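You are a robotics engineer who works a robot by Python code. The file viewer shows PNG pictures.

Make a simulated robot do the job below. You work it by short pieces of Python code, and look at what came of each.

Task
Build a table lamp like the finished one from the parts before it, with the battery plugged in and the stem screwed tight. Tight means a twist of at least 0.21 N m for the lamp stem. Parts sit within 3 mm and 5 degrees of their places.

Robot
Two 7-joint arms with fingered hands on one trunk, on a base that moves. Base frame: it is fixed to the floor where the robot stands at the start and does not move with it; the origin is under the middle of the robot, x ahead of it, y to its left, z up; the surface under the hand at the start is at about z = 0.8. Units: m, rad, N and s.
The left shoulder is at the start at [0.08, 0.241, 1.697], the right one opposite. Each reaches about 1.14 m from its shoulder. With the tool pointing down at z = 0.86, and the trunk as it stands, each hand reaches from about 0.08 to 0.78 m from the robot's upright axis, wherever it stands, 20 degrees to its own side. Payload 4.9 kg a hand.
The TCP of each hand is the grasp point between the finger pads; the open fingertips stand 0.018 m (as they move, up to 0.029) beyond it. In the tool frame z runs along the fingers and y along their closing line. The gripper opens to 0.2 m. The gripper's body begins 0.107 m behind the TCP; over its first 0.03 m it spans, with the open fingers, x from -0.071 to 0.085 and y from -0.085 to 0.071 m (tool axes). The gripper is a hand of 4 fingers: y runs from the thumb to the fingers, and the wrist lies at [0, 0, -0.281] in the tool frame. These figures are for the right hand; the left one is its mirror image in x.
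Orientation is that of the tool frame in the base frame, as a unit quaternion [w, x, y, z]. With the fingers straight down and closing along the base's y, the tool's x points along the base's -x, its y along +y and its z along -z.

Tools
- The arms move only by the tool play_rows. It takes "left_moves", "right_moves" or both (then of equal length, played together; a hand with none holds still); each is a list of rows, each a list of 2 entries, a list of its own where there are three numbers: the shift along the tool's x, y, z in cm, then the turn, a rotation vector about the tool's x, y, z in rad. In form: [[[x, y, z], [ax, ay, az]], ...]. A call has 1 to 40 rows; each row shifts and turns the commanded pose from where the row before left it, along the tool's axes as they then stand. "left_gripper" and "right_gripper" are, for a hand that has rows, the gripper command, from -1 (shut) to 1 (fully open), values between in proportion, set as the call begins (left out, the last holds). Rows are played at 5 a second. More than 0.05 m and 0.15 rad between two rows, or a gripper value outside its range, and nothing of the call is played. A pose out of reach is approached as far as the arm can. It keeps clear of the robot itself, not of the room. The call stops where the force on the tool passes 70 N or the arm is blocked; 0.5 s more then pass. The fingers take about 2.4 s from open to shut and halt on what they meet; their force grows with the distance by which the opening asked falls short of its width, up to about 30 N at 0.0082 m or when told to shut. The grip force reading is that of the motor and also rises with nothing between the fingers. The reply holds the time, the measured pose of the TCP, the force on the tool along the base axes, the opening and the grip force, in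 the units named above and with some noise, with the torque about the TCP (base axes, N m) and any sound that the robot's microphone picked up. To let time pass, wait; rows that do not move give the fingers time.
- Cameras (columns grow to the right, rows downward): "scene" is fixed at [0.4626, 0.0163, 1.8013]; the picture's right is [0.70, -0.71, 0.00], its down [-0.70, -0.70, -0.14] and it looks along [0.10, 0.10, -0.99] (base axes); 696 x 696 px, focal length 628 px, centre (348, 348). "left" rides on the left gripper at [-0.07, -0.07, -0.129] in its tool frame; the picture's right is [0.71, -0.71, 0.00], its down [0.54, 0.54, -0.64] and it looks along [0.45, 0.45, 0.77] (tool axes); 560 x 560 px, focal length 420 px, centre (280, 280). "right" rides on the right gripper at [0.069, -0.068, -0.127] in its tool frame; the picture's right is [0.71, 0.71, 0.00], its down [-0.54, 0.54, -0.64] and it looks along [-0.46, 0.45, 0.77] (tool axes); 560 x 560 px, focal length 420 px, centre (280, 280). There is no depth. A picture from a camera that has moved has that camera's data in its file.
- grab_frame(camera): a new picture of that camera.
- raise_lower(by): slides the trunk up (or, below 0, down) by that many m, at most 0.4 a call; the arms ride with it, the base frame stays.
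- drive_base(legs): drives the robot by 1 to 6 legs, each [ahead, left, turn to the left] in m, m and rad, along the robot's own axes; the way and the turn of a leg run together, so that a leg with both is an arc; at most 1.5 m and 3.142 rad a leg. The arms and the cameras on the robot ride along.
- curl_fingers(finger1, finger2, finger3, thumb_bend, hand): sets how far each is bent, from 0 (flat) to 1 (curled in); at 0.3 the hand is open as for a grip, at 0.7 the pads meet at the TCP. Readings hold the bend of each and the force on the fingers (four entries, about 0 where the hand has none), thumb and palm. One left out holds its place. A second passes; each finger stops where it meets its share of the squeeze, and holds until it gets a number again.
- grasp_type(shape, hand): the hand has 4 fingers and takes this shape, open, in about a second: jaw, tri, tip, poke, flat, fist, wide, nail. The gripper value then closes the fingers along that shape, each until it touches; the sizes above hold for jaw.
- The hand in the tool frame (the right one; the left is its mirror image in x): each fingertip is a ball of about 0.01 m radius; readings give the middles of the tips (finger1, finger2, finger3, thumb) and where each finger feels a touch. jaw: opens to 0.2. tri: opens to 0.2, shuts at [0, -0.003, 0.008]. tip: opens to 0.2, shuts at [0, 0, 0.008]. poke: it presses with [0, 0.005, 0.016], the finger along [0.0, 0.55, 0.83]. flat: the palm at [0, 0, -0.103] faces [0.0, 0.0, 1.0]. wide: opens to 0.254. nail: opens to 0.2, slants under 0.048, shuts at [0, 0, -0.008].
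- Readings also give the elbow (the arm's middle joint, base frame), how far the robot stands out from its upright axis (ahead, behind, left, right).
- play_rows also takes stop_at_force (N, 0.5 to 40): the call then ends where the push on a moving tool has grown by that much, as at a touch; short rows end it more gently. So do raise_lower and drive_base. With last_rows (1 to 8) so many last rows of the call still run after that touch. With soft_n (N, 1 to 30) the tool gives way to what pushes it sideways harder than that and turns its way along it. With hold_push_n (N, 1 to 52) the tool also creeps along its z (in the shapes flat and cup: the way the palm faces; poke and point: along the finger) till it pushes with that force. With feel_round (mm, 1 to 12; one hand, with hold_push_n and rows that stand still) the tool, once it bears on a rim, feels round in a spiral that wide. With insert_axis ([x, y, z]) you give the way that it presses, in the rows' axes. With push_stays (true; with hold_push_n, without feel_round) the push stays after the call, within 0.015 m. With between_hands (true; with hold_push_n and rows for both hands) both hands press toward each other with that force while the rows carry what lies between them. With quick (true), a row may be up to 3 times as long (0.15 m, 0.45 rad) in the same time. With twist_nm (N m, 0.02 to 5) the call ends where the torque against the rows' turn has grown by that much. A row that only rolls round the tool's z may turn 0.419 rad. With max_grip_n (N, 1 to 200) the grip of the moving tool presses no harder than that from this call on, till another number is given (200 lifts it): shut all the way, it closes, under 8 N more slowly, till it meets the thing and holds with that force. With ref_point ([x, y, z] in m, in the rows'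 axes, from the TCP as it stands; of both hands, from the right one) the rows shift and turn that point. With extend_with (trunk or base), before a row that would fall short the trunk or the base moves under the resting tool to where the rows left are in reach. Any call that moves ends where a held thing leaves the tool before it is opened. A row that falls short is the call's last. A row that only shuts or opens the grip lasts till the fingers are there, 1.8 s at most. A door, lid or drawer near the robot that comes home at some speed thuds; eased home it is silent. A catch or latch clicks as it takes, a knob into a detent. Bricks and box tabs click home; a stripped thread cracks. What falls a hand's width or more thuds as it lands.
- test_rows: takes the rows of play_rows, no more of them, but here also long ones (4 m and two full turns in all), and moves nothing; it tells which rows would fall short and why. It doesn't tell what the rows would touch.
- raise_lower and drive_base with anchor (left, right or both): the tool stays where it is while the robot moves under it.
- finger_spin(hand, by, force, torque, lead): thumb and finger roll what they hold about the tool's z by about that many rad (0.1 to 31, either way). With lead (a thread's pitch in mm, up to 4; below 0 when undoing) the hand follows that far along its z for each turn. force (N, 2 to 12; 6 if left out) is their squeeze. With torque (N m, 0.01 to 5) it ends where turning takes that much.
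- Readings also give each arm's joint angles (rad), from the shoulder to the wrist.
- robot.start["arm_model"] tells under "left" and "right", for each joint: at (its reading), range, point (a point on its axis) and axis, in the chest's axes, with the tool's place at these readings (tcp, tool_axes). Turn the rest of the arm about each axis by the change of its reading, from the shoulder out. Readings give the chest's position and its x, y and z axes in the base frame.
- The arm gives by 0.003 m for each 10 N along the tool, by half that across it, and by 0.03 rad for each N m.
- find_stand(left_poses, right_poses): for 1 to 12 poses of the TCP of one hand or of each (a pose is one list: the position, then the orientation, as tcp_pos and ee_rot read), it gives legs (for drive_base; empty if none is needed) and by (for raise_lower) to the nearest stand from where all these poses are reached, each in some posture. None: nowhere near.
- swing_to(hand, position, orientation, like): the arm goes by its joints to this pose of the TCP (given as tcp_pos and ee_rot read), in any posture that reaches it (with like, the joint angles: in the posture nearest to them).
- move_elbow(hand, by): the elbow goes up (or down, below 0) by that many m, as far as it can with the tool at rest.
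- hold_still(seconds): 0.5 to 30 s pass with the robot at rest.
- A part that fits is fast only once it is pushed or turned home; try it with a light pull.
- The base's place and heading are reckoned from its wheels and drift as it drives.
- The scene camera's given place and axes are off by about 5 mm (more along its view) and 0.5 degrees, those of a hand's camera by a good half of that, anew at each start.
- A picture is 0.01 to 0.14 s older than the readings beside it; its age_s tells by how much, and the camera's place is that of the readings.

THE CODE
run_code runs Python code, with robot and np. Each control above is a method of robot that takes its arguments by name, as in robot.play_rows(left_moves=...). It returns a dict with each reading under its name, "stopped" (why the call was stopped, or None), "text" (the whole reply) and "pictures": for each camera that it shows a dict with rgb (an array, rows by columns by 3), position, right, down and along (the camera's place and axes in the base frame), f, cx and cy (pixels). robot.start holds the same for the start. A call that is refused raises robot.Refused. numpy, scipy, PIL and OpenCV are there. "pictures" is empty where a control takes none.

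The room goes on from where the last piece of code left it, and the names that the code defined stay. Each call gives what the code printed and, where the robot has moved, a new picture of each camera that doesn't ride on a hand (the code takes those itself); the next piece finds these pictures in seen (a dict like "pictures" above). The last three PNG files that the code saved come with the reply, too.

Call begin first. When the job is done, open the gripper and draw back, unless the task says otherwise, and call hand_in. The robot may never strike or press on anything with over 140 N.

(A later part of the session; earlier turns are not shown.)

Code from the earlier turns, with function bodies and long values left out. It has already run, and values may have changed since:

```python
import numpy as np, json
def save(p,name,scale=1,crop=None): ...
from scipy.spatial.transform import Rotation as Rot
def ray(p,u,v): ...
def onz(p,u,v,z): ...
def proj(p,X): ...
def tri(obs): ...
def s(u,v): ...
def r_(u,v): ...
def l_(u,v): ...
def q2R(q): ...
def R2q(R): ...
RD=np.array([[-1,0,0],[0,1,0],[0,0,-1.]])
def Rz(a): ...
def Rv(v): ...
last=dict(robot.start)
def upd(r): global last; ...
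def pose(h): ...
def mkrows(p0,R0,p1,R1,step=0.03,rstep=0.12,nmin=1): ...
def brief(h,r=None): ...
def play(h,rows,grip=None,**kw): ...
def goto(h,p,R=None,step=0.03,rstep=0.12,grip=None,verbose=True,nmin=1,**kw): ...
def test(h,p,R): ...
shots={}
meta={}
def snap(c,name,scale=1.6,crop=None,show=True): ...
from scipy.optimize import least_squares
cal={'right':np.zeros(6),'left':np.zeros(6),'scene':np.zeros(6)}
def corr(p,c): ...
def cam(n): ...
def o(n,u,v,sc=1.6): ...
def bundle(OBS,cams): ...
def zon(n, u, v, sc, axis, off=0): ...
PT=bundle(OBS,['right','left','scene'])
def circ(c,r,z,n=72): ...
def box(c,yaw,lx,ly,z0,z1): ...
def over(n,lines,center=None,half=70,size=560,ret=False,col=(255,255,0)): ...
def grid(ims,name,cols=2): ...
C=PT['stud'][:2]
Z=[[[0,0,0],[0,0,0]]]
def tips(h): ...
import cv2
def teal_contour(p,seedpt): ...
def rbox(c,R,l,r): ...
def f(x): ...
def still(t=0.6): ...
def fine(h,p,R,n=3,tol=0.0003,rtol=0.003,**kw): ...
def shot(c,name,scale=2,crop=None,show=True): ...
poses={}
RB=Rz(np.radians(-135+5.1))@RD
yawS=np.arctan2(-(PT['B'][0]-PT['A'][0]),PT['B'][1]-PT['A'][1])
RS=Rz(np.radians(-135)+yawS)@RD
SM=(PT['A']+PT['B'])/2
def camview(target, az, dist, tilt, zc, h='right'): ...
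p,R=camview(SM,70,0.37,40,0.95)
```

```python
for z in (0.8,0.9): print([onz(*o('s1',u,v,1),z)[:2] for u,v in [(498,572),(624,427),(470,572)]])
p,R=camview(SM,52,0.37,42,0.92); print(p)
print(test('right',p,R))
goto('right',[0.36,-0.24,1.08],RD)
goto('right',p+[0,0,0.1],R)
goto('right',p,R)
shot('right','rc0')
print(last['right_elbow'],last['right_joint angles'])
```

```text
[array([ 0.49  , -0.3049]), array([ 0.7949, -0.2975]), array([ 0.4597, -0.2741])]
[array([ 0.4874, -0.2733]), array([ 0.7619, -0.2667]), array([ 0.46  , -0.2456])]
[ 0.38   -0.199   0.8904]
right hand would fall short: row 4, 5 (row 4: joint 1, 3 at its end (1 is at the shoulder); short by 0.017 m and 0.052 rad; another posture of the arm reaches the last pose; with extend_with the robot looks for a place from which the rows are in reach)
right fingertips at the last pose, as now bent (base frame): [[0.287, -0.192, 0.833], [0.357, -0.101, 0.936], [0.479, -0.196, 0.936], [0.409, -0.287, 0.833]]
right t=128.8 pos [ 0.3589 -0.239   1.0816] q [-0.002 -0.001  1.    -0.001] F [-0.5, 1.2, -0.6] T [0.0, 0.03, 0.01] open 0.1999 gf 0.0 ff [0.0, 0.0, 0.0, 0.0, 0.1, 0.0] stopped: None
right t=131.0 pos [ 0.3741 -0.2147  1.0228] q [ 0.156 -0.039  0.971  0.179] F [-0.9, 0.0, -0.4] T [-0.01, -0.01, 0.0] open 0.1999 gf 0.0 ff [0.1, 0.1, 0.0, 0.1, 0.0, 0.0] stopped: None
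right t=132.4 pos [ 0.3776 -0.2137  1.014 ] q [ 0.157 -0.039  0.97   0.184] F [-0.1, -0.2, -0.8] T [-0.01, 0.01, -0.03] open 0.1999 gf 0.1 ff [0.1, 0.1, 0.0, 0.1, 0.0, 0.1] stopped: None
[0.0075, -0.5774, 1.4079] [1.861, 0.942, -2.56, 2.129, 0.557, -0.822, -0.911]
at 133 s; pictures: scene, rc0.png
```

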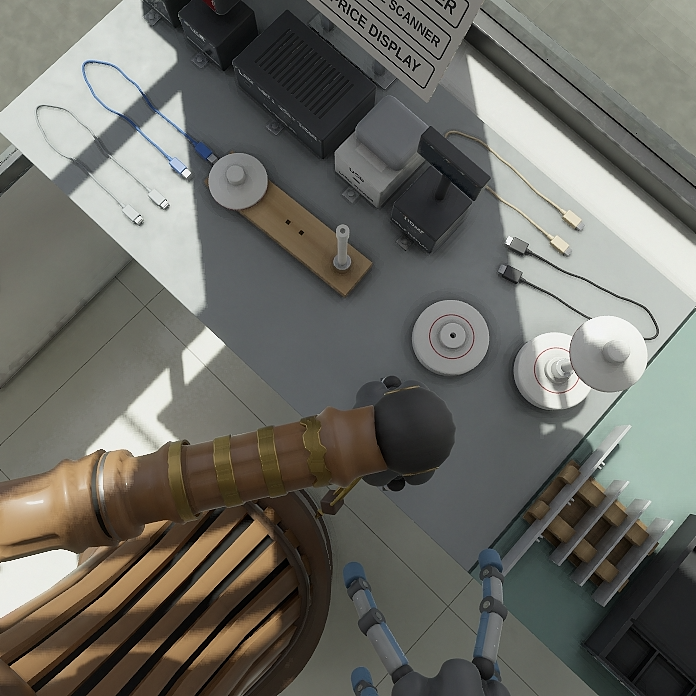

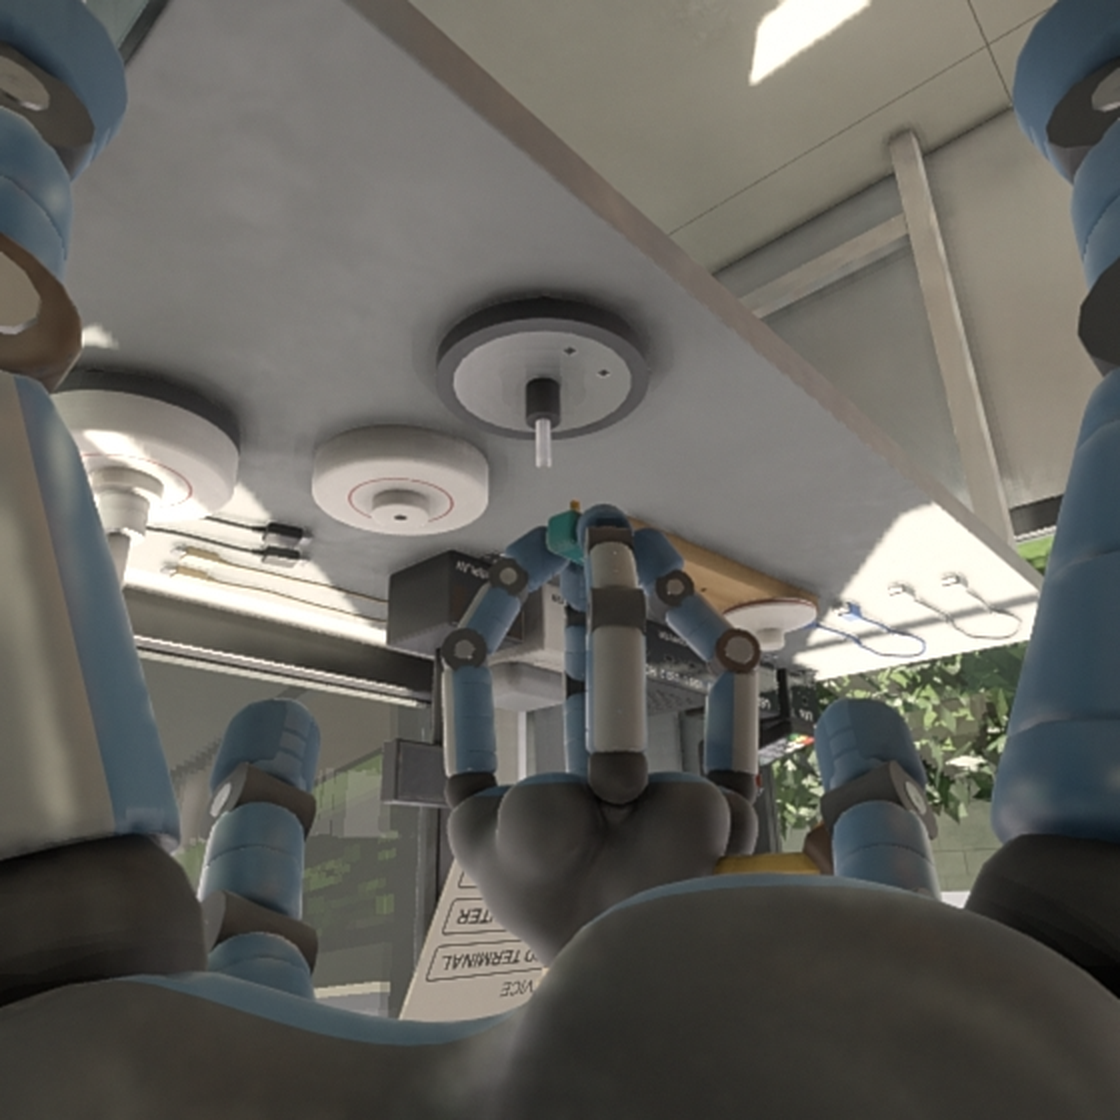

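```python
r=upd(robot.move_elbow(hand='right',by=-0.12)); brief('right'); print(r['right_elbow'],r['right_joint angles']); print(r['text'][:300])
p,R=camview(SM,68,0.37,42,0.95); print(p)
print(test('right',p,R))
```

```text
right t=133.8 pos [ 0.3776 -0.2137  1.014 ] q [ 0.157 -0.039  0.97   0.184] F [-0.5, 0.6, -0.6] T [0.0, 0.01, 0.0] open 0.1999 gf 0.0 ff [0.0, 0.1, 0.0, 0.1, 0.0, 0.1] stopped: None
[0.0075, -0.5774, 1.4079] [1.861, 0.942, -2.56, 2.129, 0.557, -0.822, -0.911]
time_s: 133.8
left_tcp_pos: [0.5123, -0.0281, 0.9327]
left_ee_rot: [-0.004, 0.919, 0.395, -0.002]
left_contact_force: [0.2, -0.1, -0.1]
left_ft_torque: [0.03, 0.0, -0.02]
left_opening: 0.0305
left_gripper_force: 14.3
left_shape: jaw
left_bend: [0.66, 0.66, 0.66, 0.64]
left_finger forces: [15.0, 14.6
[ 0.4315 -0.2285  0.9204]
every row is in reach
right fingertips at the last pose, as now bent (base frame): [[0.34, -0.247, 0.862], [0.382, -0.14, 0.965], [0.526, -0.198, 0.966], [0.484, -0.305, 0.862]]
at 134 s; pictures: scene
```

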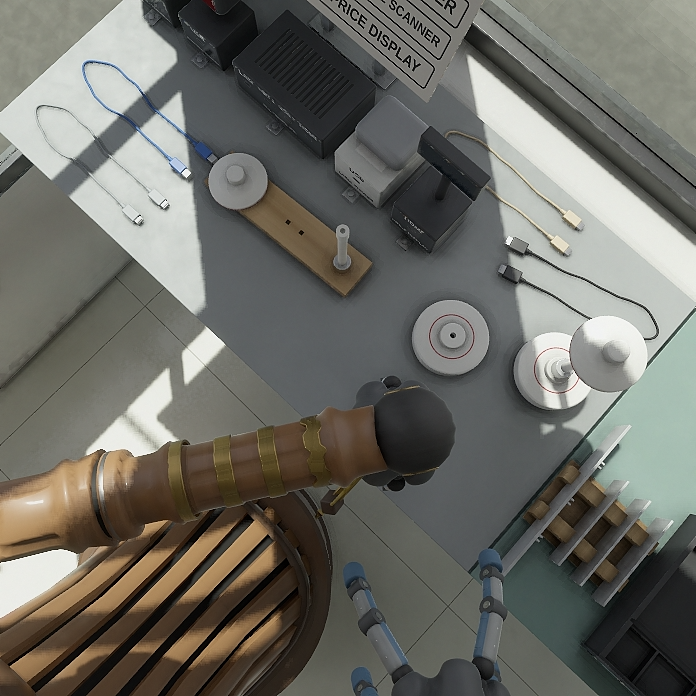

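```python
print(last['left_joint angles'], cam('rc0')['position'],cam('rc0')['along'])
pr,Rr=pose('right'); print(tips('right')@Rr.T+pr)
goto('left',[0.51,-0.04,1.06],RS)
goto('left',[0.51,-0.04,1.06],Rz(np.radians(-37))@RS)
shot('right','rc1',show=False)
goto('left',[0.51,-0.04,1.06],Rz(np.radians(-127))@RS)
shot('right','rc2',show=False)
ims=[]
for n in ['rc1','rc2']:
    pl=np.array(poses[n]['left_tcp_pos'])
    ims.append(over(n,[np.array([pl+[0,0,0.02],pl+[0,0,0.01]]),np.array([pl-[0,0,0.04],pl-[0,0,0.05]])],center=pl-[0,0,0.01],half=50,size=700))
grid(ims,'g1'); save(shots['rc2'],'rc2.png',1.5)
```

```text
[-0.426, 0.124, -0.148, 1.44, 0.017, -1.566, -0.187] [ 0.2802 -0.3337  1.0858] [ 0.5952  0.7093 -0.3776]
[[ 0.2768 -0.2133  0.9719]
 [ 0.3654 -0.1098  1.044 ]
 [ 0.483  -0.2094  1.0417]
 [ 0.3948 -0.3129  0.969 ]]
left t=135.3 pos [ 0.5085 -0.043   1.0596] q [0.001 0.919 0.394 0.001] F [-0.5, -0.3, -0.2] T [-0.03, 0.01, -0.04] open 0.0305 gf 14.1 ff [14.8, 14.6, 16.3, 0.1, 15.8, 0.1] stopped: None
left t=137.0 pos [ 0.5116 -0.0376  1.0591] q [0.    0.996 0.088 0.   ] F [-0.4, 0.3, 0.0] T [0.02, 0.01, -0.03] open 0.0305 gf 14.3 ff [14.9, 14.6, 16.2, 0.1, 15.8, 0.0] stopped: None
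left t=140.9 pos [ 0.5079 -0.0406  1.0585] q [-0.003  0.763 -0.646 -0.003] F [0.2, 0.0, -0.6] T [0.01, -0.02, -0.01] open 0.0305 gf 13.7 ff [14.8, 14.7, 16.2, 0.0, 16.0, 0.0] stopped: None
at 142 s; pictures: scene, g1.png, rc2.png
```

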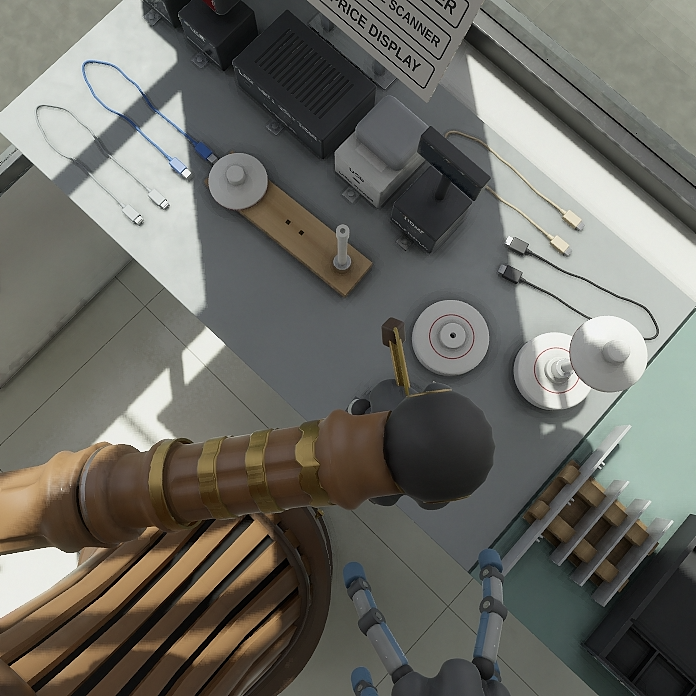

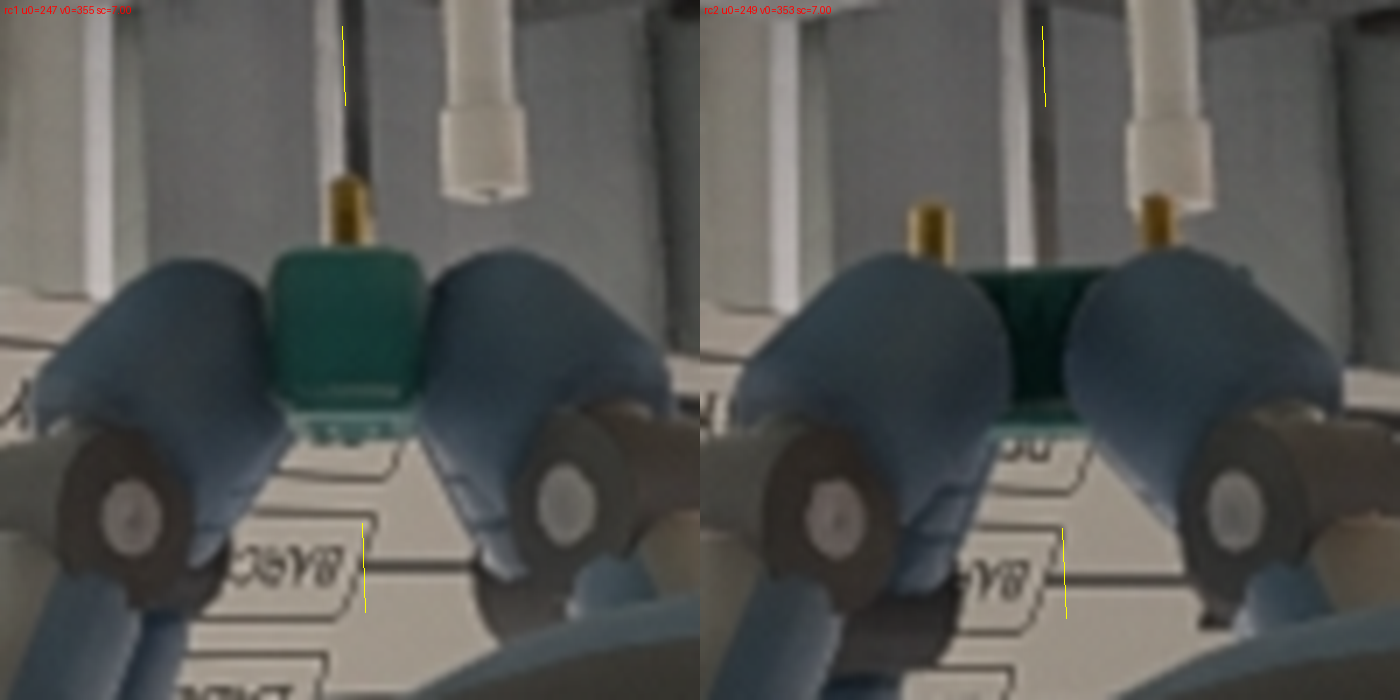

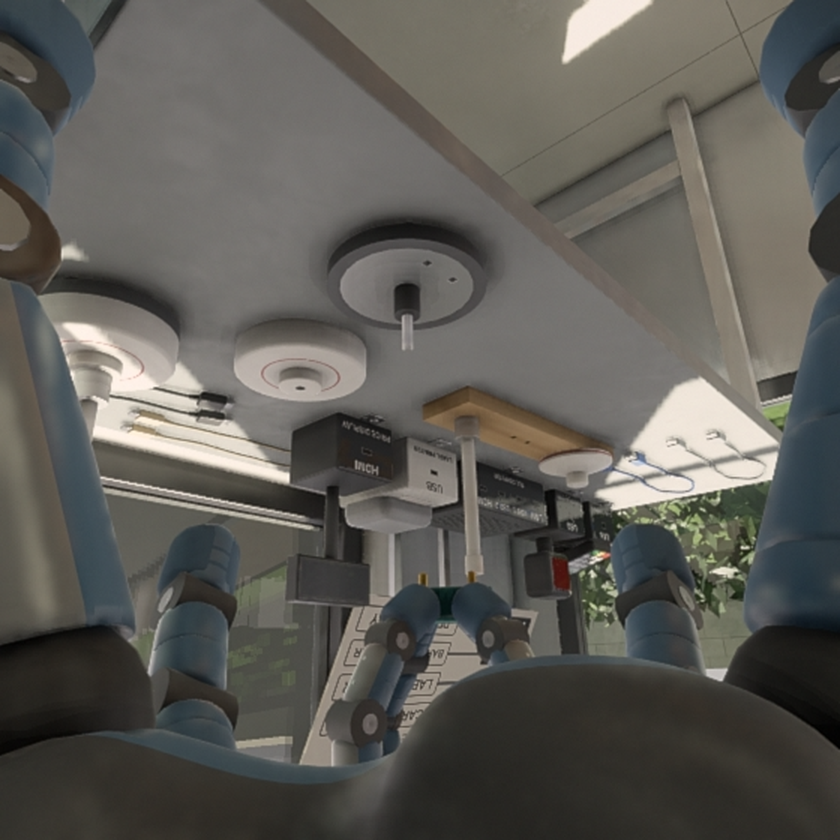

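```python
def intool(n,h):
    p=dict(cam(n)); P_=np.array(poses[n][h+'_tcp_pos']); R=q2R(poses[n][h+'_ee_rot'])
    p['position']=R.T@(p['position']-P_)
    for k in ['right','down','along']: p[k]=R.T@p[k]
    return p
c1,c2=intool('rc1','left'),intool('rc2','left')
e_s=np.array([1,1,0])/2**.5; e_l=np.array([1,-1,0])/2**.5   # across, along the battery
def onplane(p,u,v,n,d0):
    oo,d=ray(p,u,v); return oo+d*(d0-oo@n)/(d@n)
def sl(X): return np.array([X@e_s,X@e_l,X[2]])*1000
for u,v in [(231,205),(458,196),(345,270)]:
    print('rc2',sl(onplane(c2,249+u/7,353+v/7,e_s,0)))
sg=np.sign(c1['position']@e_l)
for u,v,d in [(348,177,.014),(350,243,.014),(270,330,.025),(425,330,.025),(348,250,.022)]:
    print('rc1',sl(onplane(c1,247+u/7,355+v/7,e_l,sg*d)))
poses['l9']=poses['l9']
print('icon',[sl(onplane(intool('l9','left'),566.5/2,521.5/2,np.array([0,0,1.]),z)) for z in (-0.002,0,0.002)])
goto('left',[0.51,-0.03,1.0],RS)
goto('left',[SM[0],SM[1],0.90],RS)
shot('left','lc1',show=False); shot('right','rc3',show=False)
goto('left',[SM[0],SM[1],0.90],Rz(np.radians(-70))@RS)
shot('left','lc2',show=False)
goto('left',[SM[0],SM[1],0.90],Rz(np.radians(50))@RS)
shot('left','lc3',show=False)
goto('left',[SM[0],SM[1],0.90],RS)
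def marks(n,Xs,half=50,size=560):
    L=[]
    for X in Xs: L+=[np.array([X+[0.005,0,0],X+[0.008,0,0]]),np.array([X+[0,0.005,0],X+[0,0.008,0]])]
    return over(n,L,center=np.mean(Xs,0),half=half,size=size)
grid([marks(n,[PT['A'],PT['B']],half=56) for n in ['lc0','lc1','lc2','lc3']],'g1')
```

```text
rc2 [-0.     14.8647 28.3248]
rc2 [  0.     -13.312   28.4947]
rc2 [ 0.      0.9661 20.0159]
rc1 [ -0.7462 -14.      28.941 ]
rc1 [ -0.6453 -14.      21.1579]
rc1 [  8.4568 -25.      10.329 ]
rc1 [ -9.3668 -25.       9.6467]
rc1 [ -0.7742 -22.      19.3259]
icon [array([-1.1403,  1.9103, -2.    ]), array([0.3762, 1.922 , 0.    ]), array([1.8927, 1.9338, 2.    ])]
left t=145.8 pos [ 0.5112 -0.0296  1.0002] q [0.003 0.919 0.395 0.002] F [0.0, -0.3, -0.6] T [0.02, 0.03, 0.01] open 0.0305 gf 13.7 ff [15.0, 14.8, 16.3, 0.0, 15.9, 0.0] stopped: None
left t=147.1 pos [ 0.5096 -0.0314  0.8986] q [-0.003  0.919  0.393 -0.001] F [-0.7, 0.2, -0.4] T [-0.01, -0.01, -0.01] open 0.0305 gf 13.9 ff [14.9, 14.7, 16.2, 0.0, 16.0, 0.0] stopped: None
left t=151.0 pos [ 0.5098 -0.0316  0.9004] q [ 0.002  0.98  -0.2   -0.003] F [-0.2, 0.2, -0.6] T [-0.02, -0.03, -0.01] open 0.0305 gf 14.2 ff [15.0, 14.7, 16.1, 0.1, 16.1, 0.0] stopped: None
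left t=155.7 pos [ 0.5115 -0.03    0.9001] q [0.    0.668 0.744 0.   ] F [0.8, 0.8, -0.2] T [-0.01, 0.0, 0.0] open 0.0305 gf 14.4 ff [14.9, 14.8, 16.0, 0.1, 16.1, 0.1] stopped: None
left t=158.4 pos [ 0.5094 -0.0294  0.9   ] q [-0.001  0.917  0.398  0.002] F [-0.2, 0.7, 0.1] T [0.01, 0.01, 0.03] open 0.0305 gf 14.0 ff [14.9, 14.9, 16.1, 0.0, 16.0, 0.1] stopped: None
at 158 s; pictures: scene, g1.png
```

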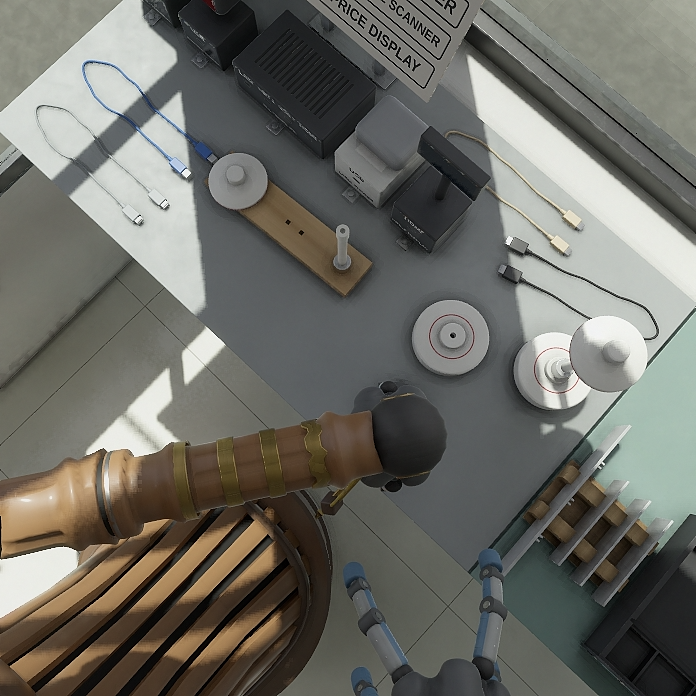

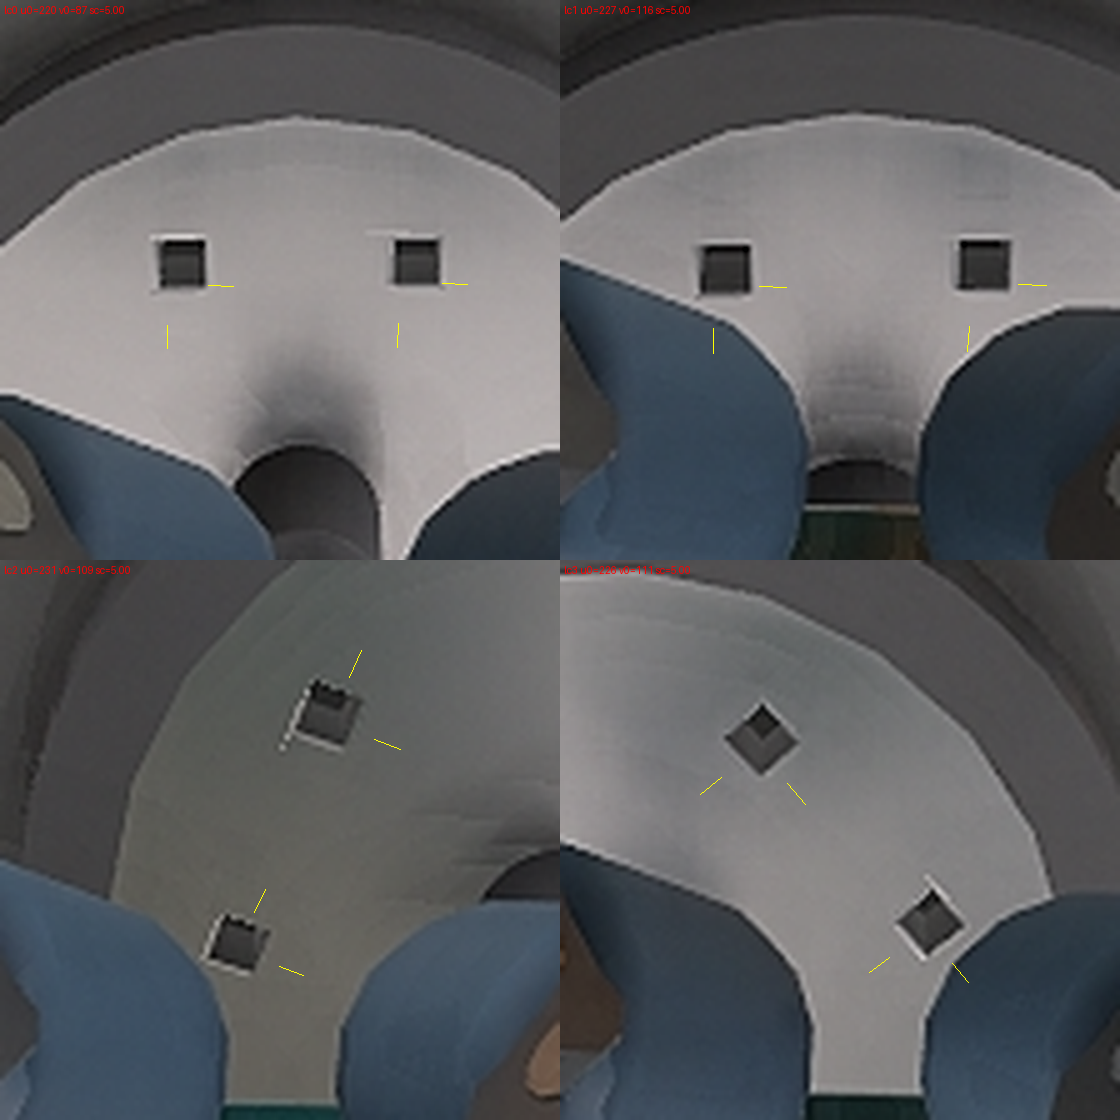

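```python
def zz(n,u0,v0,sc,u,v): return (n,u0+u/sc,v0+v/sc,1)
OB2={
'A':[zz('lc0',220,87,5,182.5,264),zz('lc1',227,116,5,725-560,269),zz('lc2',221,109,5,328,712-560),zz('lc3',225,111,5,930-560,921-560)],
'B':[zz('lc0',220,87,5,417,263.5),zz('lc1',227,116,5,984-560,265),zz('lc2',221,109,5,238,943-560),zz('lc3',225,111,5,761-560,739-560)],
'usb':[('l6',465.5,796.5,2),('l7',460,854.5,2),('l8',462,846.5,2)],
'icon':[('l6',569.5,460.5,2),('l7',569.5,514,2)],
}
old=dict(cal)
PT2=bundle(OB2,['left'])
print(np.linalg.norm(PT2['A']-PT2['B']))
for n in ['lc0','lc1','lc2','lc3']: print(n,poses[n]['left_tcp_pos'],poses[n]['chest position'],poses[n]['robot x, y, heading'],shots[n]['age_s'])
grid([marks(n,[PT2['A'],PT2['B'],PT['stud']],half=50) for n in ['rc0','rc1','rc2','rc3']],'g1')
```

```text
left [ 0.0022 -0.0001 -0.0073 -0.0018 -0.0044 -0.004 ]
A [ 0.5057 -0.0298  0.8204] [[19.0, 0.3], [21.9, -0.4], [-10.5, 26.0], [-11.6, -14.8]]
B [ 0.5035 -0.0281  0.8282] [[-25.0, 1.9], [-26.5, 3.1], [4.5, -18.2], [27.6, 28.0]]
usb [0.7648 0.2884 0.8472] [[0.4, -0.1], [-0.0, -0.6], [-0.4, 0.7]]
icon [0.6418 0.3071 0.8501] [[0.1, 0.0], [-0.1, -0.0]]
0.008260714450569955
lc0 [0.5132, -0.0297, 0.931] [0.0046, -0.0041, 1.6977] [-0.0019, -0.0005, -0.003] 0.03
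lc1 [0.5093, -0.0313, 0.8987] [0.0033, -0.0023, 1.6972] [-0.0019, -0.0005, -0.003] 0.025
lc2 [0.5099, -0.0315, 0.9005] [0.0032, -0.0022, 1.6972] [-0.0019, -0.0005, -0.003] 0.042
lc3 [0.5114, -0.03, 0.9] [0.0032, -0.0022, 1.6972] [-0.0019, -0.0005, -0.003] 0.03
at 158 s; pictures: g1.png
```

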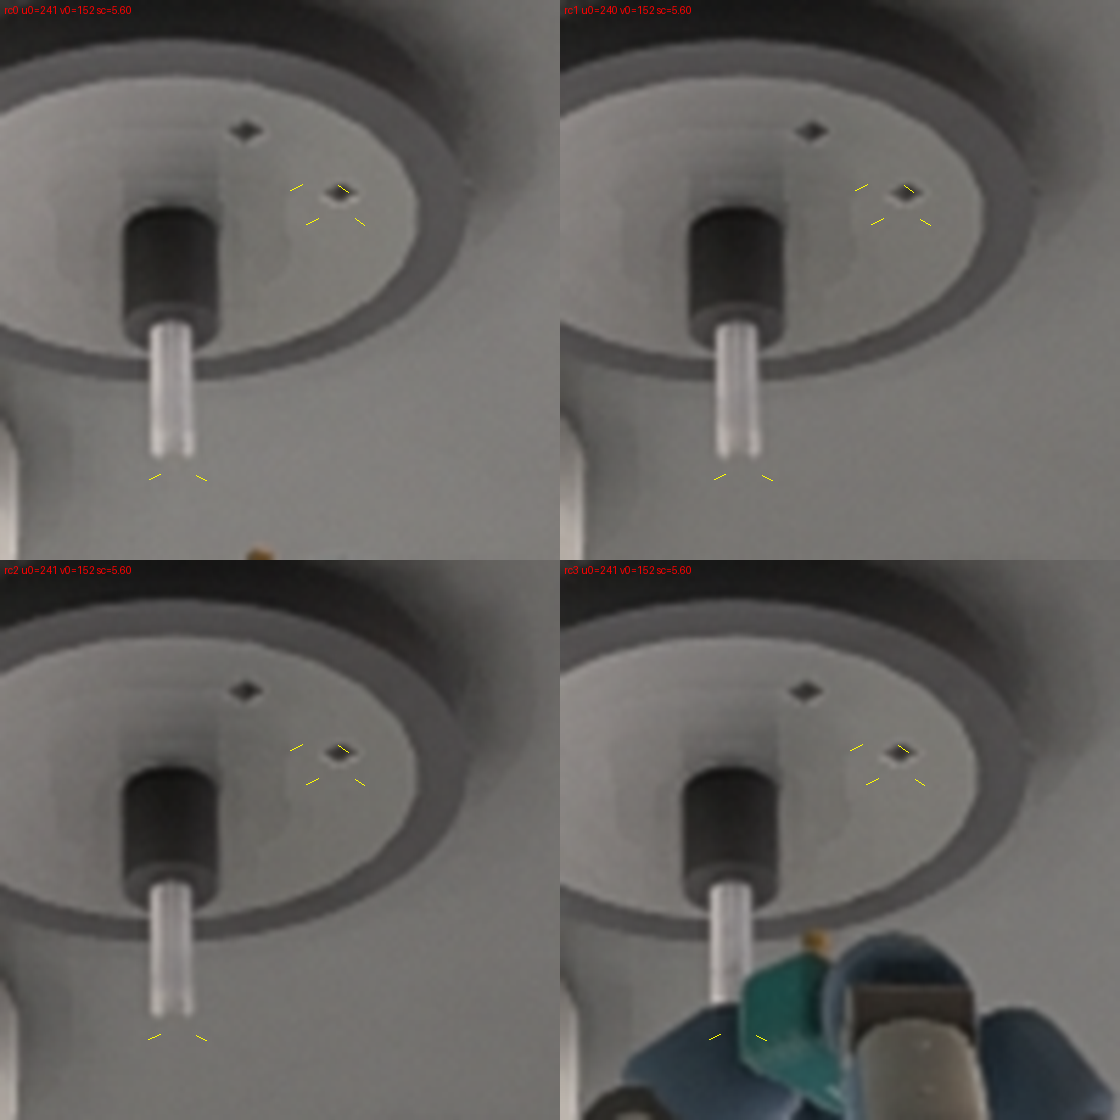

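```python
cal.update(old)
OB2['A'][2:],OB2['B'][2:]=OB2['B'][2:],OB2['A'][2:]
PT2=bundle(OB2,['left'])
print(np.linalg.norm(PT2['A']-PT2['B']))
OB2['A']+=[zz('rc0',241,152,5.6,245,131),zz('rc3',241,152,5.6,805-560,691-560)]
OB2['B']+=[zz('rc0',241,152,5.6,340,192),zz('rc3',241,152,5.6,900-560,752-560)]
print([proj(cam('rc0'),PT2[k])-np.array(OB2[k][4][1:3]) for k in 'AB'])
print([proj(cam('rc0'),PT[k])-np.array(OB2[k][4][1:3]) for k in 'AB'])
```

```text
left [ 0.0047  0.0003 -0.0061 -0.0012 -0.0135 -0.0123]
A [ 0.5078 -0.0432  0.8177] [[-2.7, 0.3], [-2.9, -0.7], [2.4, -1.4], [3.6, 2.2]]
B [ 0.5069 -0.015   0.8169] [[-2.6, -0.1], [-2.7, -0.5], [2.3, -1.6], [3.0, 2.1]]
usb [0.7658 0.2895 0.8466] [[0.7, -0.0], [-0.2, -0.6], [-0.5, 0.6]]
icon [0.6426 0.3081 0.8494] [[0.3, 0.0], [-0.4, -0.0]]
0.02823880978491734
[array([4.3219, 0.7672]), array([4.2358, 0.4106])]
[array([1.0433, 1.403 ]), array([0.8688, 1.4699])]
at 158 s; pictures: none, as the robot has not moved
```

```python
cal.update(old)
def findsock(n,X,win=12):
    p=cam(n); u,v=proj(p,X); g=np.asarray(p['rgb']).astype(np.float32).mean(2)
    u0,v0=int(u-win),int(v-win); sub=cv2.resize(g[v0:v0+2*win,u0:u0+2*win],None,fx=8,fy=8,interpolation=cv2.INTER_CUBIC)
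    bg=np.percentile(sub,70); m=(sub<0.72*bg).astype(np.uint8)
    k,lab,st,ce=cv2.connectedComponentsWithStats(m)
    ok=[i for i in range(1,k) if st[i,4]>1500 and st[i,0]>0 and st[i,1]>0 and st[i,0]+st[i,2]<sub.shape[1] and st[i,1]+st[i,3]<sub.shape[0]]
    if not ok: return None
    i=min(ok,key=lambda i:np.linalg.norm(ce[i]-8*win))
    return np.array([u0,v0])+(ce[i]+0.5)/8
def sockets(n,z=0.8177):
    out=[]
    for k in 'AB':
        q=findsock(n,PT[k]); out.append(None if q is None else onz(cam(n),q[0],q[1],z))
    return out
for n in ['lc0','lc1','lc2','lc3','lb0']: print(n,sockets(n))
H0=np.array([SM[0],SM[1],0.90])
for i,d in enumerate([[0,0.015,0],[0,-0.015,0],[0.015,0,0],[-0.015,0,0],[0,0,0.02]]):
    goto('left',H0+d,RS,verbose=False); goto('left',H0,RS,verbose=False)
    shot('left','h%d'%i,show=False); print(d,np.array(last['left_tcp_pos']),sockets('h%d'%i),last['left_joint angles'])
```

```text
lc0 [array([ 0.5085, -0.0428,  0.8177]), array([ 0.5077, -0.015 ,  0.8177])]
lc1 [array([ 0.5091, -0.0434,  0.8177]), array([ 0.508 , -0.0156,  0.8177])]
lc2 [array([ 0.5107, -0.0439,  0.8177]), array([ 0.5097, -0.016 ,  0.8177])]
lc3 [array([ 0.5101, -0.0451,  0.8177]), array([ 0.509 , -0.0173,  0.8177])]
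lb0 [array([ 0.5116, -0.0443,  0.8177]), array([ 0.5108, -0.0164,  0.8177])]
[0, 0.015, 0] [ 0.5114 -0.0303  0.9018] [array([ 0.5091, -0.042 ,  0.8177]), array([ 0.508 , -0.0143,  0.8177])] [-0.37, 0.131, -0.218, 1.358, 0.035, -1.478, -0.175]
[0, -0.015, 0] [ 0.5111 -0.0296  0.9015] [array([ 0.5119, -0.0426,  0.8177]), array([ 0.5109, -0.0147,  0.8177])] [-0.44, 0.124, -0.141, 1.365, 0.014, -1.482, -0.18]
[0.015, 0, 0] [ 0.5097 -0.0301  0.8992] [array([ 0.5106, -0.0436,  0.8177]), array([ 0.5096, -0.0157,  0.8177])] [-0.436, 0.127, -0.141, 1.358, 0.024, -1.482, -0.183]
[-0.015, 0, 0] [ 0.5109 -0.03    0.8997] [array([ 0.5106, -0.0429,  0.8177]), array([ 0.5095, -0.015 ,  0.8177])] [-0.435, 0.126, -0.14, 1.361, 0.024, -1.48, -0.18]
[0, 0, 0.02] [ 0.5097 -0.0277  0.8982] [array([ 0.5116, -0.0431,  0.8177]), array([ 0.5107, -0.0151,  0.8177])] [-0.436, 0.127, -0.145, 1.356, 0.016, -1.48, -0.18]
at 169 s; pictures: scene
```

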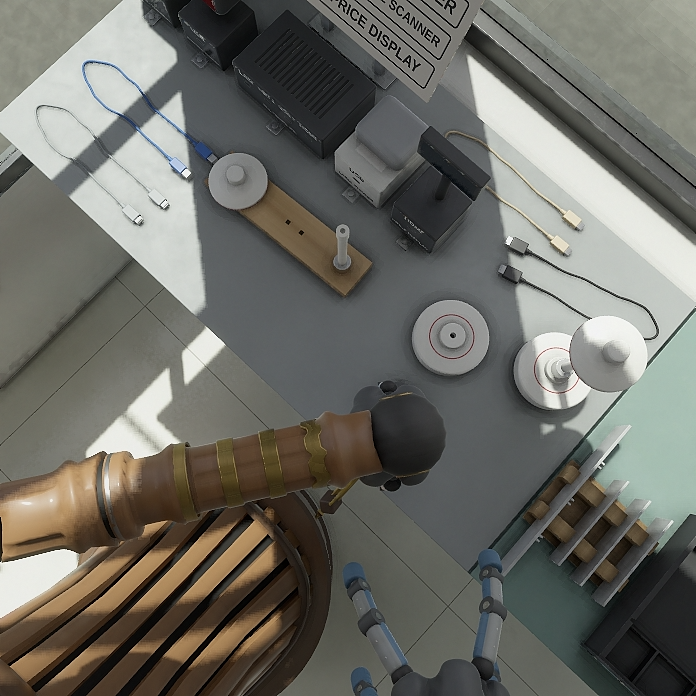

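```python
from scipy.ndimage import map_coordinates, gaussian_filter1d
def gray(n): return np.asarray(shots[n]['rgb']).astype(np.float32).mean(2)
def samp(img,uv): return map_coordinates(img,[uv[...,1]-0.5,uv[...,0]-0.5],order=1,mode='nearest')
def rimpts(n,c,z,r0,angs,w=0.005,sign=-1,minstep=15):
    p=cam(n); g=gray(n); rgb=np.asarray(shots[n]['rgb']).astype(np.float32); out=[]
    rs=np.linspace(r0-w,r0+w,101)
    for a in angs:
        X=np.stack([c[0]+rs*np.cos(a),c[1]+rs*np.sin(a),np.full(101,z)],1); uv=proj(p,X)
        if (samp(rgb[...,2],uv)-samp(rgb[...,0],uv)).max()>22: continue
        pr=samp(g,uv); d=sign*gaussian_filter1d(pr,2,order=1); i=np.argmax(d)
        if 8<i<92 and sign*(pr[i+8]-pr[i-8])>minstep: out.append(X[i,:2])
    return np.array(out)
def fitc(pts,r=None):
    f=(lambda x:np.linalg.norm(pts-x[:2],axis=1)-(x[2] if r is None else r))
    s_=least_squares(f,np.r_[pts.mean(0)+[0.02,0],0.05] if r is None else pts.mean(0)+[0.04,0],loss='soft_l1',f_scale=0.0003,x_scale=0.001)
    return s_.x,np.std(s_.fun),len(pts)
print(fitc(rimpts('lb0',C,0.8177,0.0495,np.radians(np.arange(0,360,2)))))
AN=np.radians(np.arange(120,240,1))
for n in ['lc0','lc1','h0','h1','h4']:
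    c_,sd,k=fitc(rimpts(n,C,0.8177,0.0495,AN),0.0495); print(n,c_,sd,k,np.mean(sockets(n),0)[:2]-c_)
# battery yaw in the hand camera
p=intool('h4','left'); g=gray('h4')
pts=[]
for u in np.arange(228,342,3):
    vs=np.arange(268,280,0.1); rgb=np.asarray(shots['h4']['rgb']).astype(np.float32)
    pr=samp(rgb[...,1]-rgb[...,2],np.stack([np.full_like(vs,u),vs],1)); pts.append([u,vs[np.argmin(gaussian_filter1d(pr,8,order=1))]])
pts=np.array(pts); pts=pts[(pts[:,0]<272)|(pts[:,0]>297)]
X=np.array([onz(cam('h4'),u,v,poses['h4']['left_tcp_pos'][2]-0.003) for u,v in pts]); k=np.polyfit(X[:,1],X[:,0],1); print('battery yaw',np.degrees(-k[0]))
sA,sB=sockets('h4'); print('socket yaw',np.degrees(np.arctan2(-(sB-sA)[0],(sB-sA)[1])))
print('tool yaw',np.degrees(Rot.from_matrix(pose('left')[1]@RD.T).as_rotvec()))
```

```text
(array([ 0.5441, -0.0293,  0.0495]), np.float64(0.00017264491439907814), 180)
lc0 [ 0.5409 -0.0277] 0.0001520045178493989 120 [-0.0329 -0.0012]
lc1 [ 0.5415 -0.0283] 0.0006565979211505617 100 [-0.0329 -0.0011]
h0 [ 0.5416 -0.027 ] 0.0004470692144211205 107 [-0.033  -0.0011]
h1 [ 0.5443 -0.0275] 0.00017803266323257984 113 [-0.0329 -0.0011]
h4 [ 0.544 -0.028] 0.0003184088623188634 111 [-0.0328 -0.0011]
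battery yaw -0.681980008405479
socket yaw 1.966822188357765
tool yaw [   0.1452    0.2905 -133.4822]
at 169 s; pictures: none, as the robot has not moved
```

```python
def iconpose(n,zt=0.001):
    g=np.asarray(shots[n]['rgb']).astype(np.float32)[...,0]
    u0,v0=255,250; sub=cv2.resize(g[v0:v0+21,u0:u0+56],None,fx=8,fy=8,interpolation=cv2.INTER_CUBIC)
    w=np.clip(sub-(np.median(sub)+25),0,None); vv,uu=np.nonzero(w>0); ww=w[vv,uu]
    c=intool(n,'left'); uvs=np.stack([u0+(uu+.5)/8,v0+(vv+.5)/8],1)
    d=c['along']+np.outer((uvs[:,0]-280)/c['f'],c['right'])+np.outer((uvs[:,1]-280)/c['f'],c['down'])
    X=c['position']+d*((zt-c['position'][2])/d[:,2])[:,None]
    S_=np.stack([X@e_s,X@e_l],1); m=(S_*ww[:,None]).sum(0)/ww.sum(); D=S_-m; Cv=(D*ww[:,None]).T@D
    ev=np.linalg.eigh(Cv)[1][:,1]; ev*=np.sign(ev[1])
    return m*1000,np.degrees(np.arctan2(ev[0],ev[1]))
for n in ['l7','l8','l9','lc0','lc1','h4']: print(n,iconpose(n))
print(pose('left')[1]@e_s,pose('left')[1]@e_l)
save(shots['h4'],'g1.png',7,(205,205,365,290))
```

```text
l7 (array([1.1337, 0.7799]), np.float64(0.9827186084870688))
l8 (array([2.0478, 1.9102]), np.float64(0.14826788687539055))
l9 (array([1.1599, 1.157 ]), np.float64(1.8160765337424813))
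lc0 (array([0.4167, 1.5038]), np.float64(0.942379380931806))
lc1 (array([ 0.2277, -0.511 ]), np.float64(0.7109431068516661))
h4 (array([ 3.0623, -1.5581]), np.float64(1.2572037813341779))
[0.9996 0.0265 0.0004] [-0.0265  0.9996  0.0045]
at 169 s; pictures: g1.png
```

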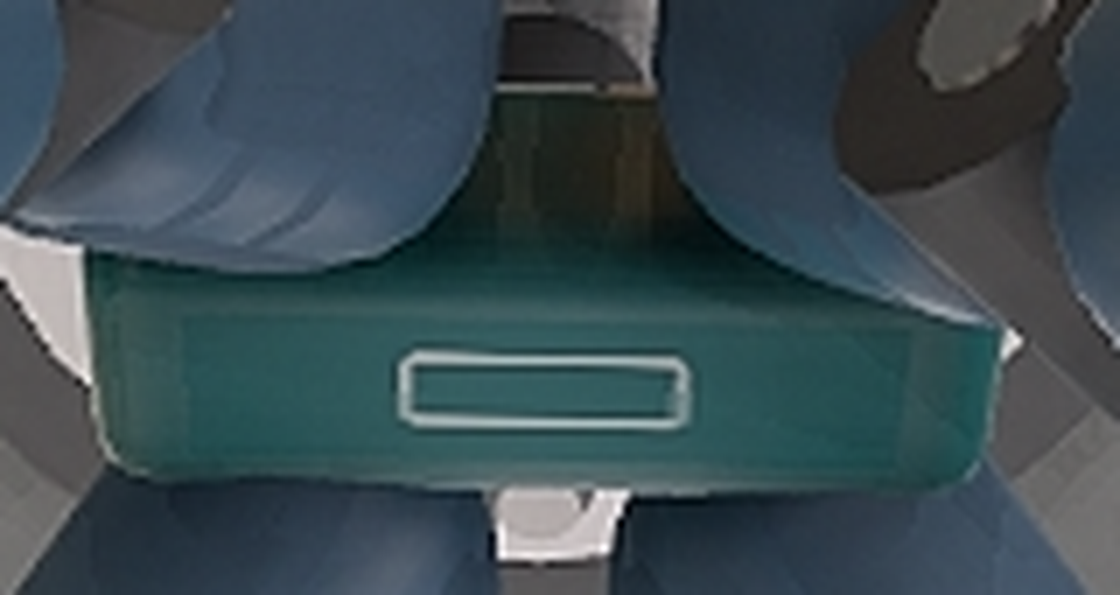

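```python
c=intool('h4','left'); ez=np.array([0,0,1.])
a=sl(onplane(c,205+185/7,205+315/7,ez,0.0015)); b=sl(onplane(c,205+910/7,205+325/7,ez,0.0015)); print(a,b,np.degrees(np.arctan2((b-a)[0],(b-a)[1])))
ic=onplane(c,205+545/7,205+390/7,ez,0.001); print(sl(ic))
RS=Rz(np.radians(-135+3.0))@RD
PIN=0.0008*e_s+0.0018*e_l+np.array([0,0,0.0285])
cnt=[0]
def battery_err():
    cnt[0]+=1; n='b%d'%cnt[0]; shot('left',n,show=False)
    c_,sd,k=fitc(rimpts(n,C,0.8177,0.0495,AN),0.0495)
    p0,R0=pose('left'); pin=p0+R0@PIN
    e=c_+np.array([-0.0329,-0.0011])-pin[:2]
    print(n,'rim',c_,round(sd,5),k,'err mm',e*1000,'pin z',round(pin[2],4),'rot',np.degrees(Rot.from_matrix(R0@RS.T).as_rotvec()),last['left_mean force'])
    return e
def rel(h,d,dr=(0,0,0),n=1,**kw):
    p0,R0=pose(h); d=R0.T@np.array(d,float)*100/n; dr=R0.T@np.array(dr,float)/n
    return play(h,[[[float(x) for x in d],[float(x) for x in dr]]]*n,**kw)
goto('left',[0.509,-0.0305,0.885],RS)
e=battery_err()
rel('left',[e[0],e[1],-0.012],n=3); e=battery_err()
snap('left','l10',2); snap('right','rc4',5,(220,120,380,280))
```

```text
[ -1.9245 -20.9517   1.5   ] [-1.1317 19.4492  1.5   ] 1.1241423592880215
[ 2.991  -0.9115  1.    ]
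left t=169.6 pos [ 0.5113 -0.033   0.8846] q [ 0.001  0.914  0.406 -0.002] F [-0.7, 0.6, -0.2] T [-0.03, -0.02, -0.02] open 0.0305 gf 14.1 ff [14.9, 14.8, 16.1, 0.0, 15.9, 0.0] stopped: None
b1 rim [ 0.5437 -0.0282] 0.00091 85 err mm [-0.7932  1.7309] pin z 0.8568 rot [-0.2559  0.0115 -0.0983] [0.19, -0.34, -0.69]
b2 rim [ 0.543 -0.029] 0.00117 66 err mm [-0.7588  0.3386] pin z 0.8456 rot [-0.1979  0.1627 -0.0983] [-0.02, 0.23, -0.54]
at 172 s; pictures: scene, l10.png, rc4.png
```

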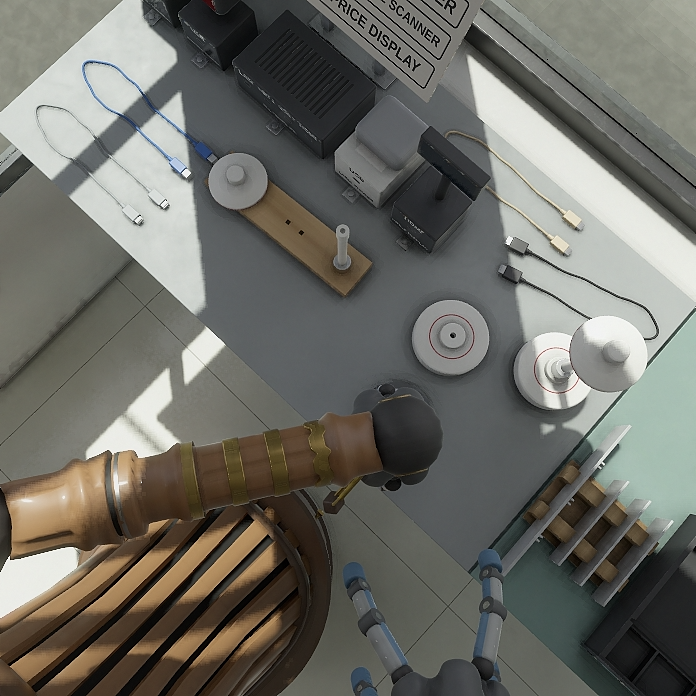

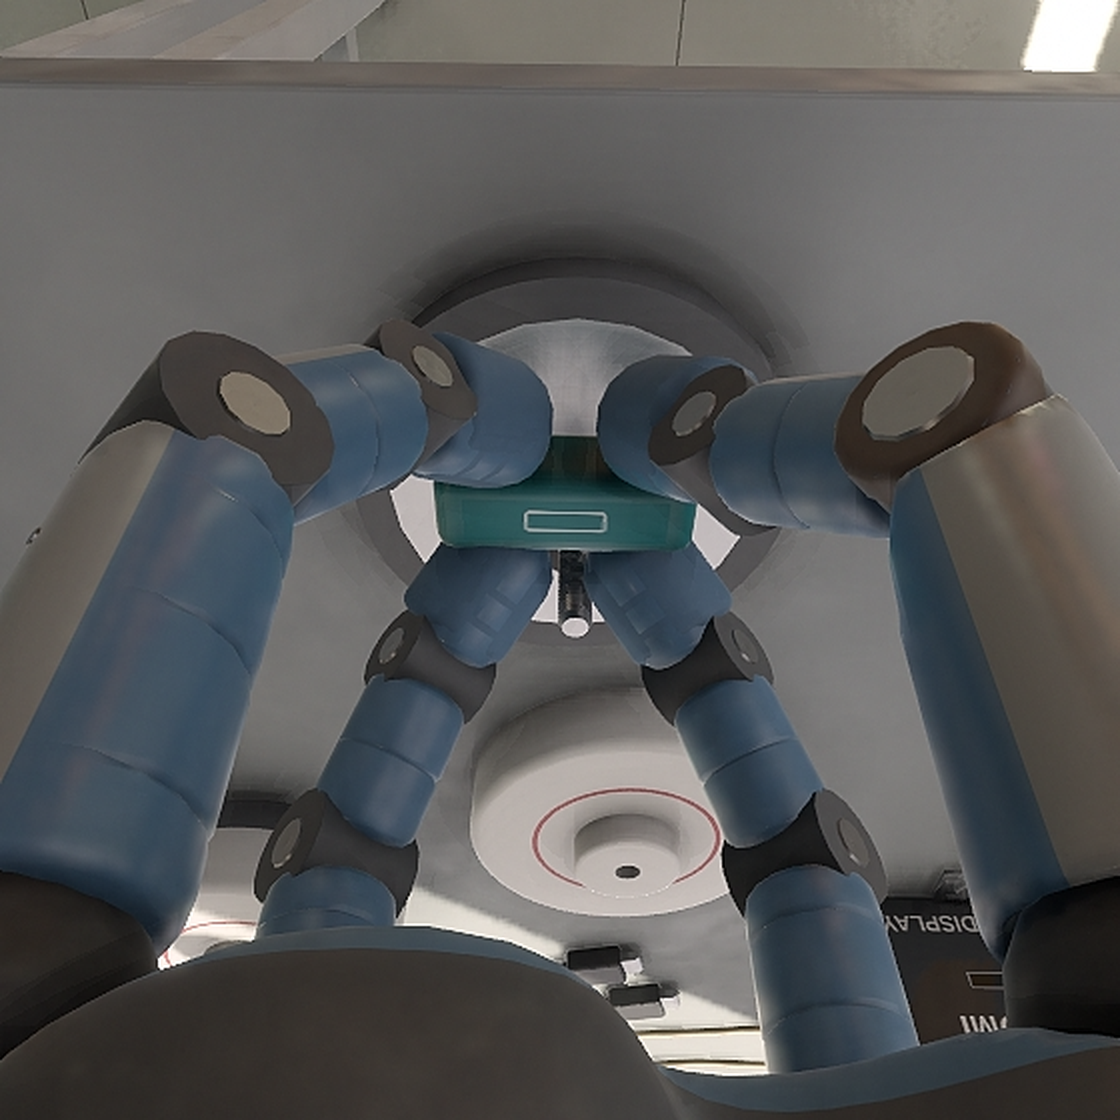

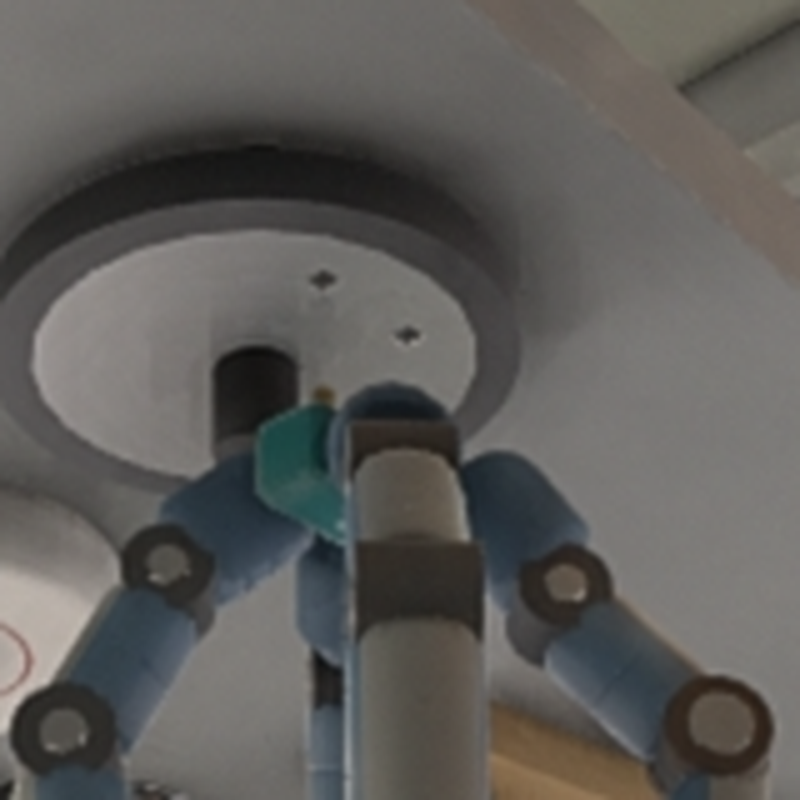

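```python
for n in ['l7','l8','l9','lc0','lc1','lc2','lc3','h0','h1','h2','h3','h4','b1','b2']:
    P_=np.array(poses[n]['left_tcp_pos']); R=q2R(poses[n]['left_ee_rot']); print(n,R.T@(shots[n]['position']-P_)*1000,R.T@shots[n]['along'])
rel('left',[0,0,-0.006],n=2); brief('left')
for i in range(8):
    r=robot.grab_frame(camera='left'); p=r['pictures']['left']; shots['t']=p; meta['t']='left'
    c_,sd,k=fitc(rimpts('t',C,0.8177,0.0495,AN),0.0495)
    still(0.5); print(p['position'],p['age_s'],c_,'|',last['time_s'],last['left_tcp_pos'],last['chest position'])
```

```text
l7 [ -69.2169  -68.3558 -128.8991] [0.4554 0.4527 0.7666]
l8 [ -68.3053  -69.7675 -128.4133] [0.4557 0.4527 0.7665]
l9 [ -68.8946  -70.3177 -128.4122] [0.4557 0.4526 0.7664]
lc0 [ -69.3638  -71.4581 -128.5315] [0.4549 0.4548 0.7656]
lc1 [ -69.8808  -69.4625 -127.5274] [0.4533 0.4538 0.7672]
lc2 [ -69.9324  -68.2796 -129.097 ] [0.4531 0.4553 0.7663]
lc3 [ -70.5473  -70.1308 -128.7016] [0.4549 0.4549 0.7656]
h0 [ -70.4219  -69.5623 -126.5087] [0.4558 0.4522 0.7666]
h1 [ -68.9298  -69.8725 -127.6388] [0.4557 0.4555 0.7648]
h2 [ -69.7343  -68.6145 -129.7795] [0.4543 0.4528 0.7674]
h3 [ -68.6773  -70.1814 -128.6612] [0.4549 0.4527 0.7668]
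h4 [ -69.777   -68.0154 -128.7435] [0.4555 0.4562 0.7645]
b1 [ -69.4599  -69.7578 -128.2599] [0.4542 0.4559 0.7654]
b2 [ -70.505   -70.2135 -128.2007] [0.4548 0.4579 0.7638]
left t=172.8 pos [ 0.5097 -0.0325  0.8675] q [ 0.002  0.914  0.406 -0.001] F [-0.9, -0.8, -0.4] T [0.02, 0.01, 0.02] open 0.0305 gf 13.8 ff [15.0, 14.8, 16.1, 0.0, 16.1, 0.0] stopped: None
[ 0.4114 -0.0351  0.9968] 0.02 [ 0.5436 -0.0284] | 173.3 [0.5096, -0.0324, 0.8675] [0.0049, -0.004, 1.6967]
[ 0.4114 -0.035   0.9968] 0.032 [ 0.5437 -0.0288] | 173.8 [0.5096, -0.0324, 0.8675] [0.0049, -0.004, 1.6967]
[ 0.4114 -0.035   0.9969] 0.044 [ 0.5437 -0.0285] | 174.3 [0.5096, -0.0324, 0.8675] [0.0049, -0.004, 1.6967]
[ 0.4114 -0.035   0.9969] 0.023 [ 0.5437 -0.0288] | 174.8 [0.5096, -0.0324, 0.8675] [0.0049, -0.004, 1.6967]
[ 0.4114 -0.035   0.9969] 0.035 [ 0.5437 -0.0284] | 175.3 [0.5096, -0.0324, 0.8675] [0.0049, -0.004, 1.6967]
[ 0.4114 -0.035   0.9969] 0.014 [ 0.5437 -0.0288] | 175.8 [0.5096, -0.0324, 0.8675] [0.0049, -0.004, 1.6967]
[ 0.4114 -0.035   0.9969] 0.027 [ 0.5437 -0.0285] | 176.3 [0.5096, -0.0324, 0.8675] [0.0049, -0.004, 1.6967]
[ 0.4114 -0.035   0.9969] 0.039 [ 0.5437 -0.0285] | 176.9 [0.5096, -0.0324, 0.8675] [0.0049, -0.004, 1.6967]
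at 177 s; pictures: scene
```

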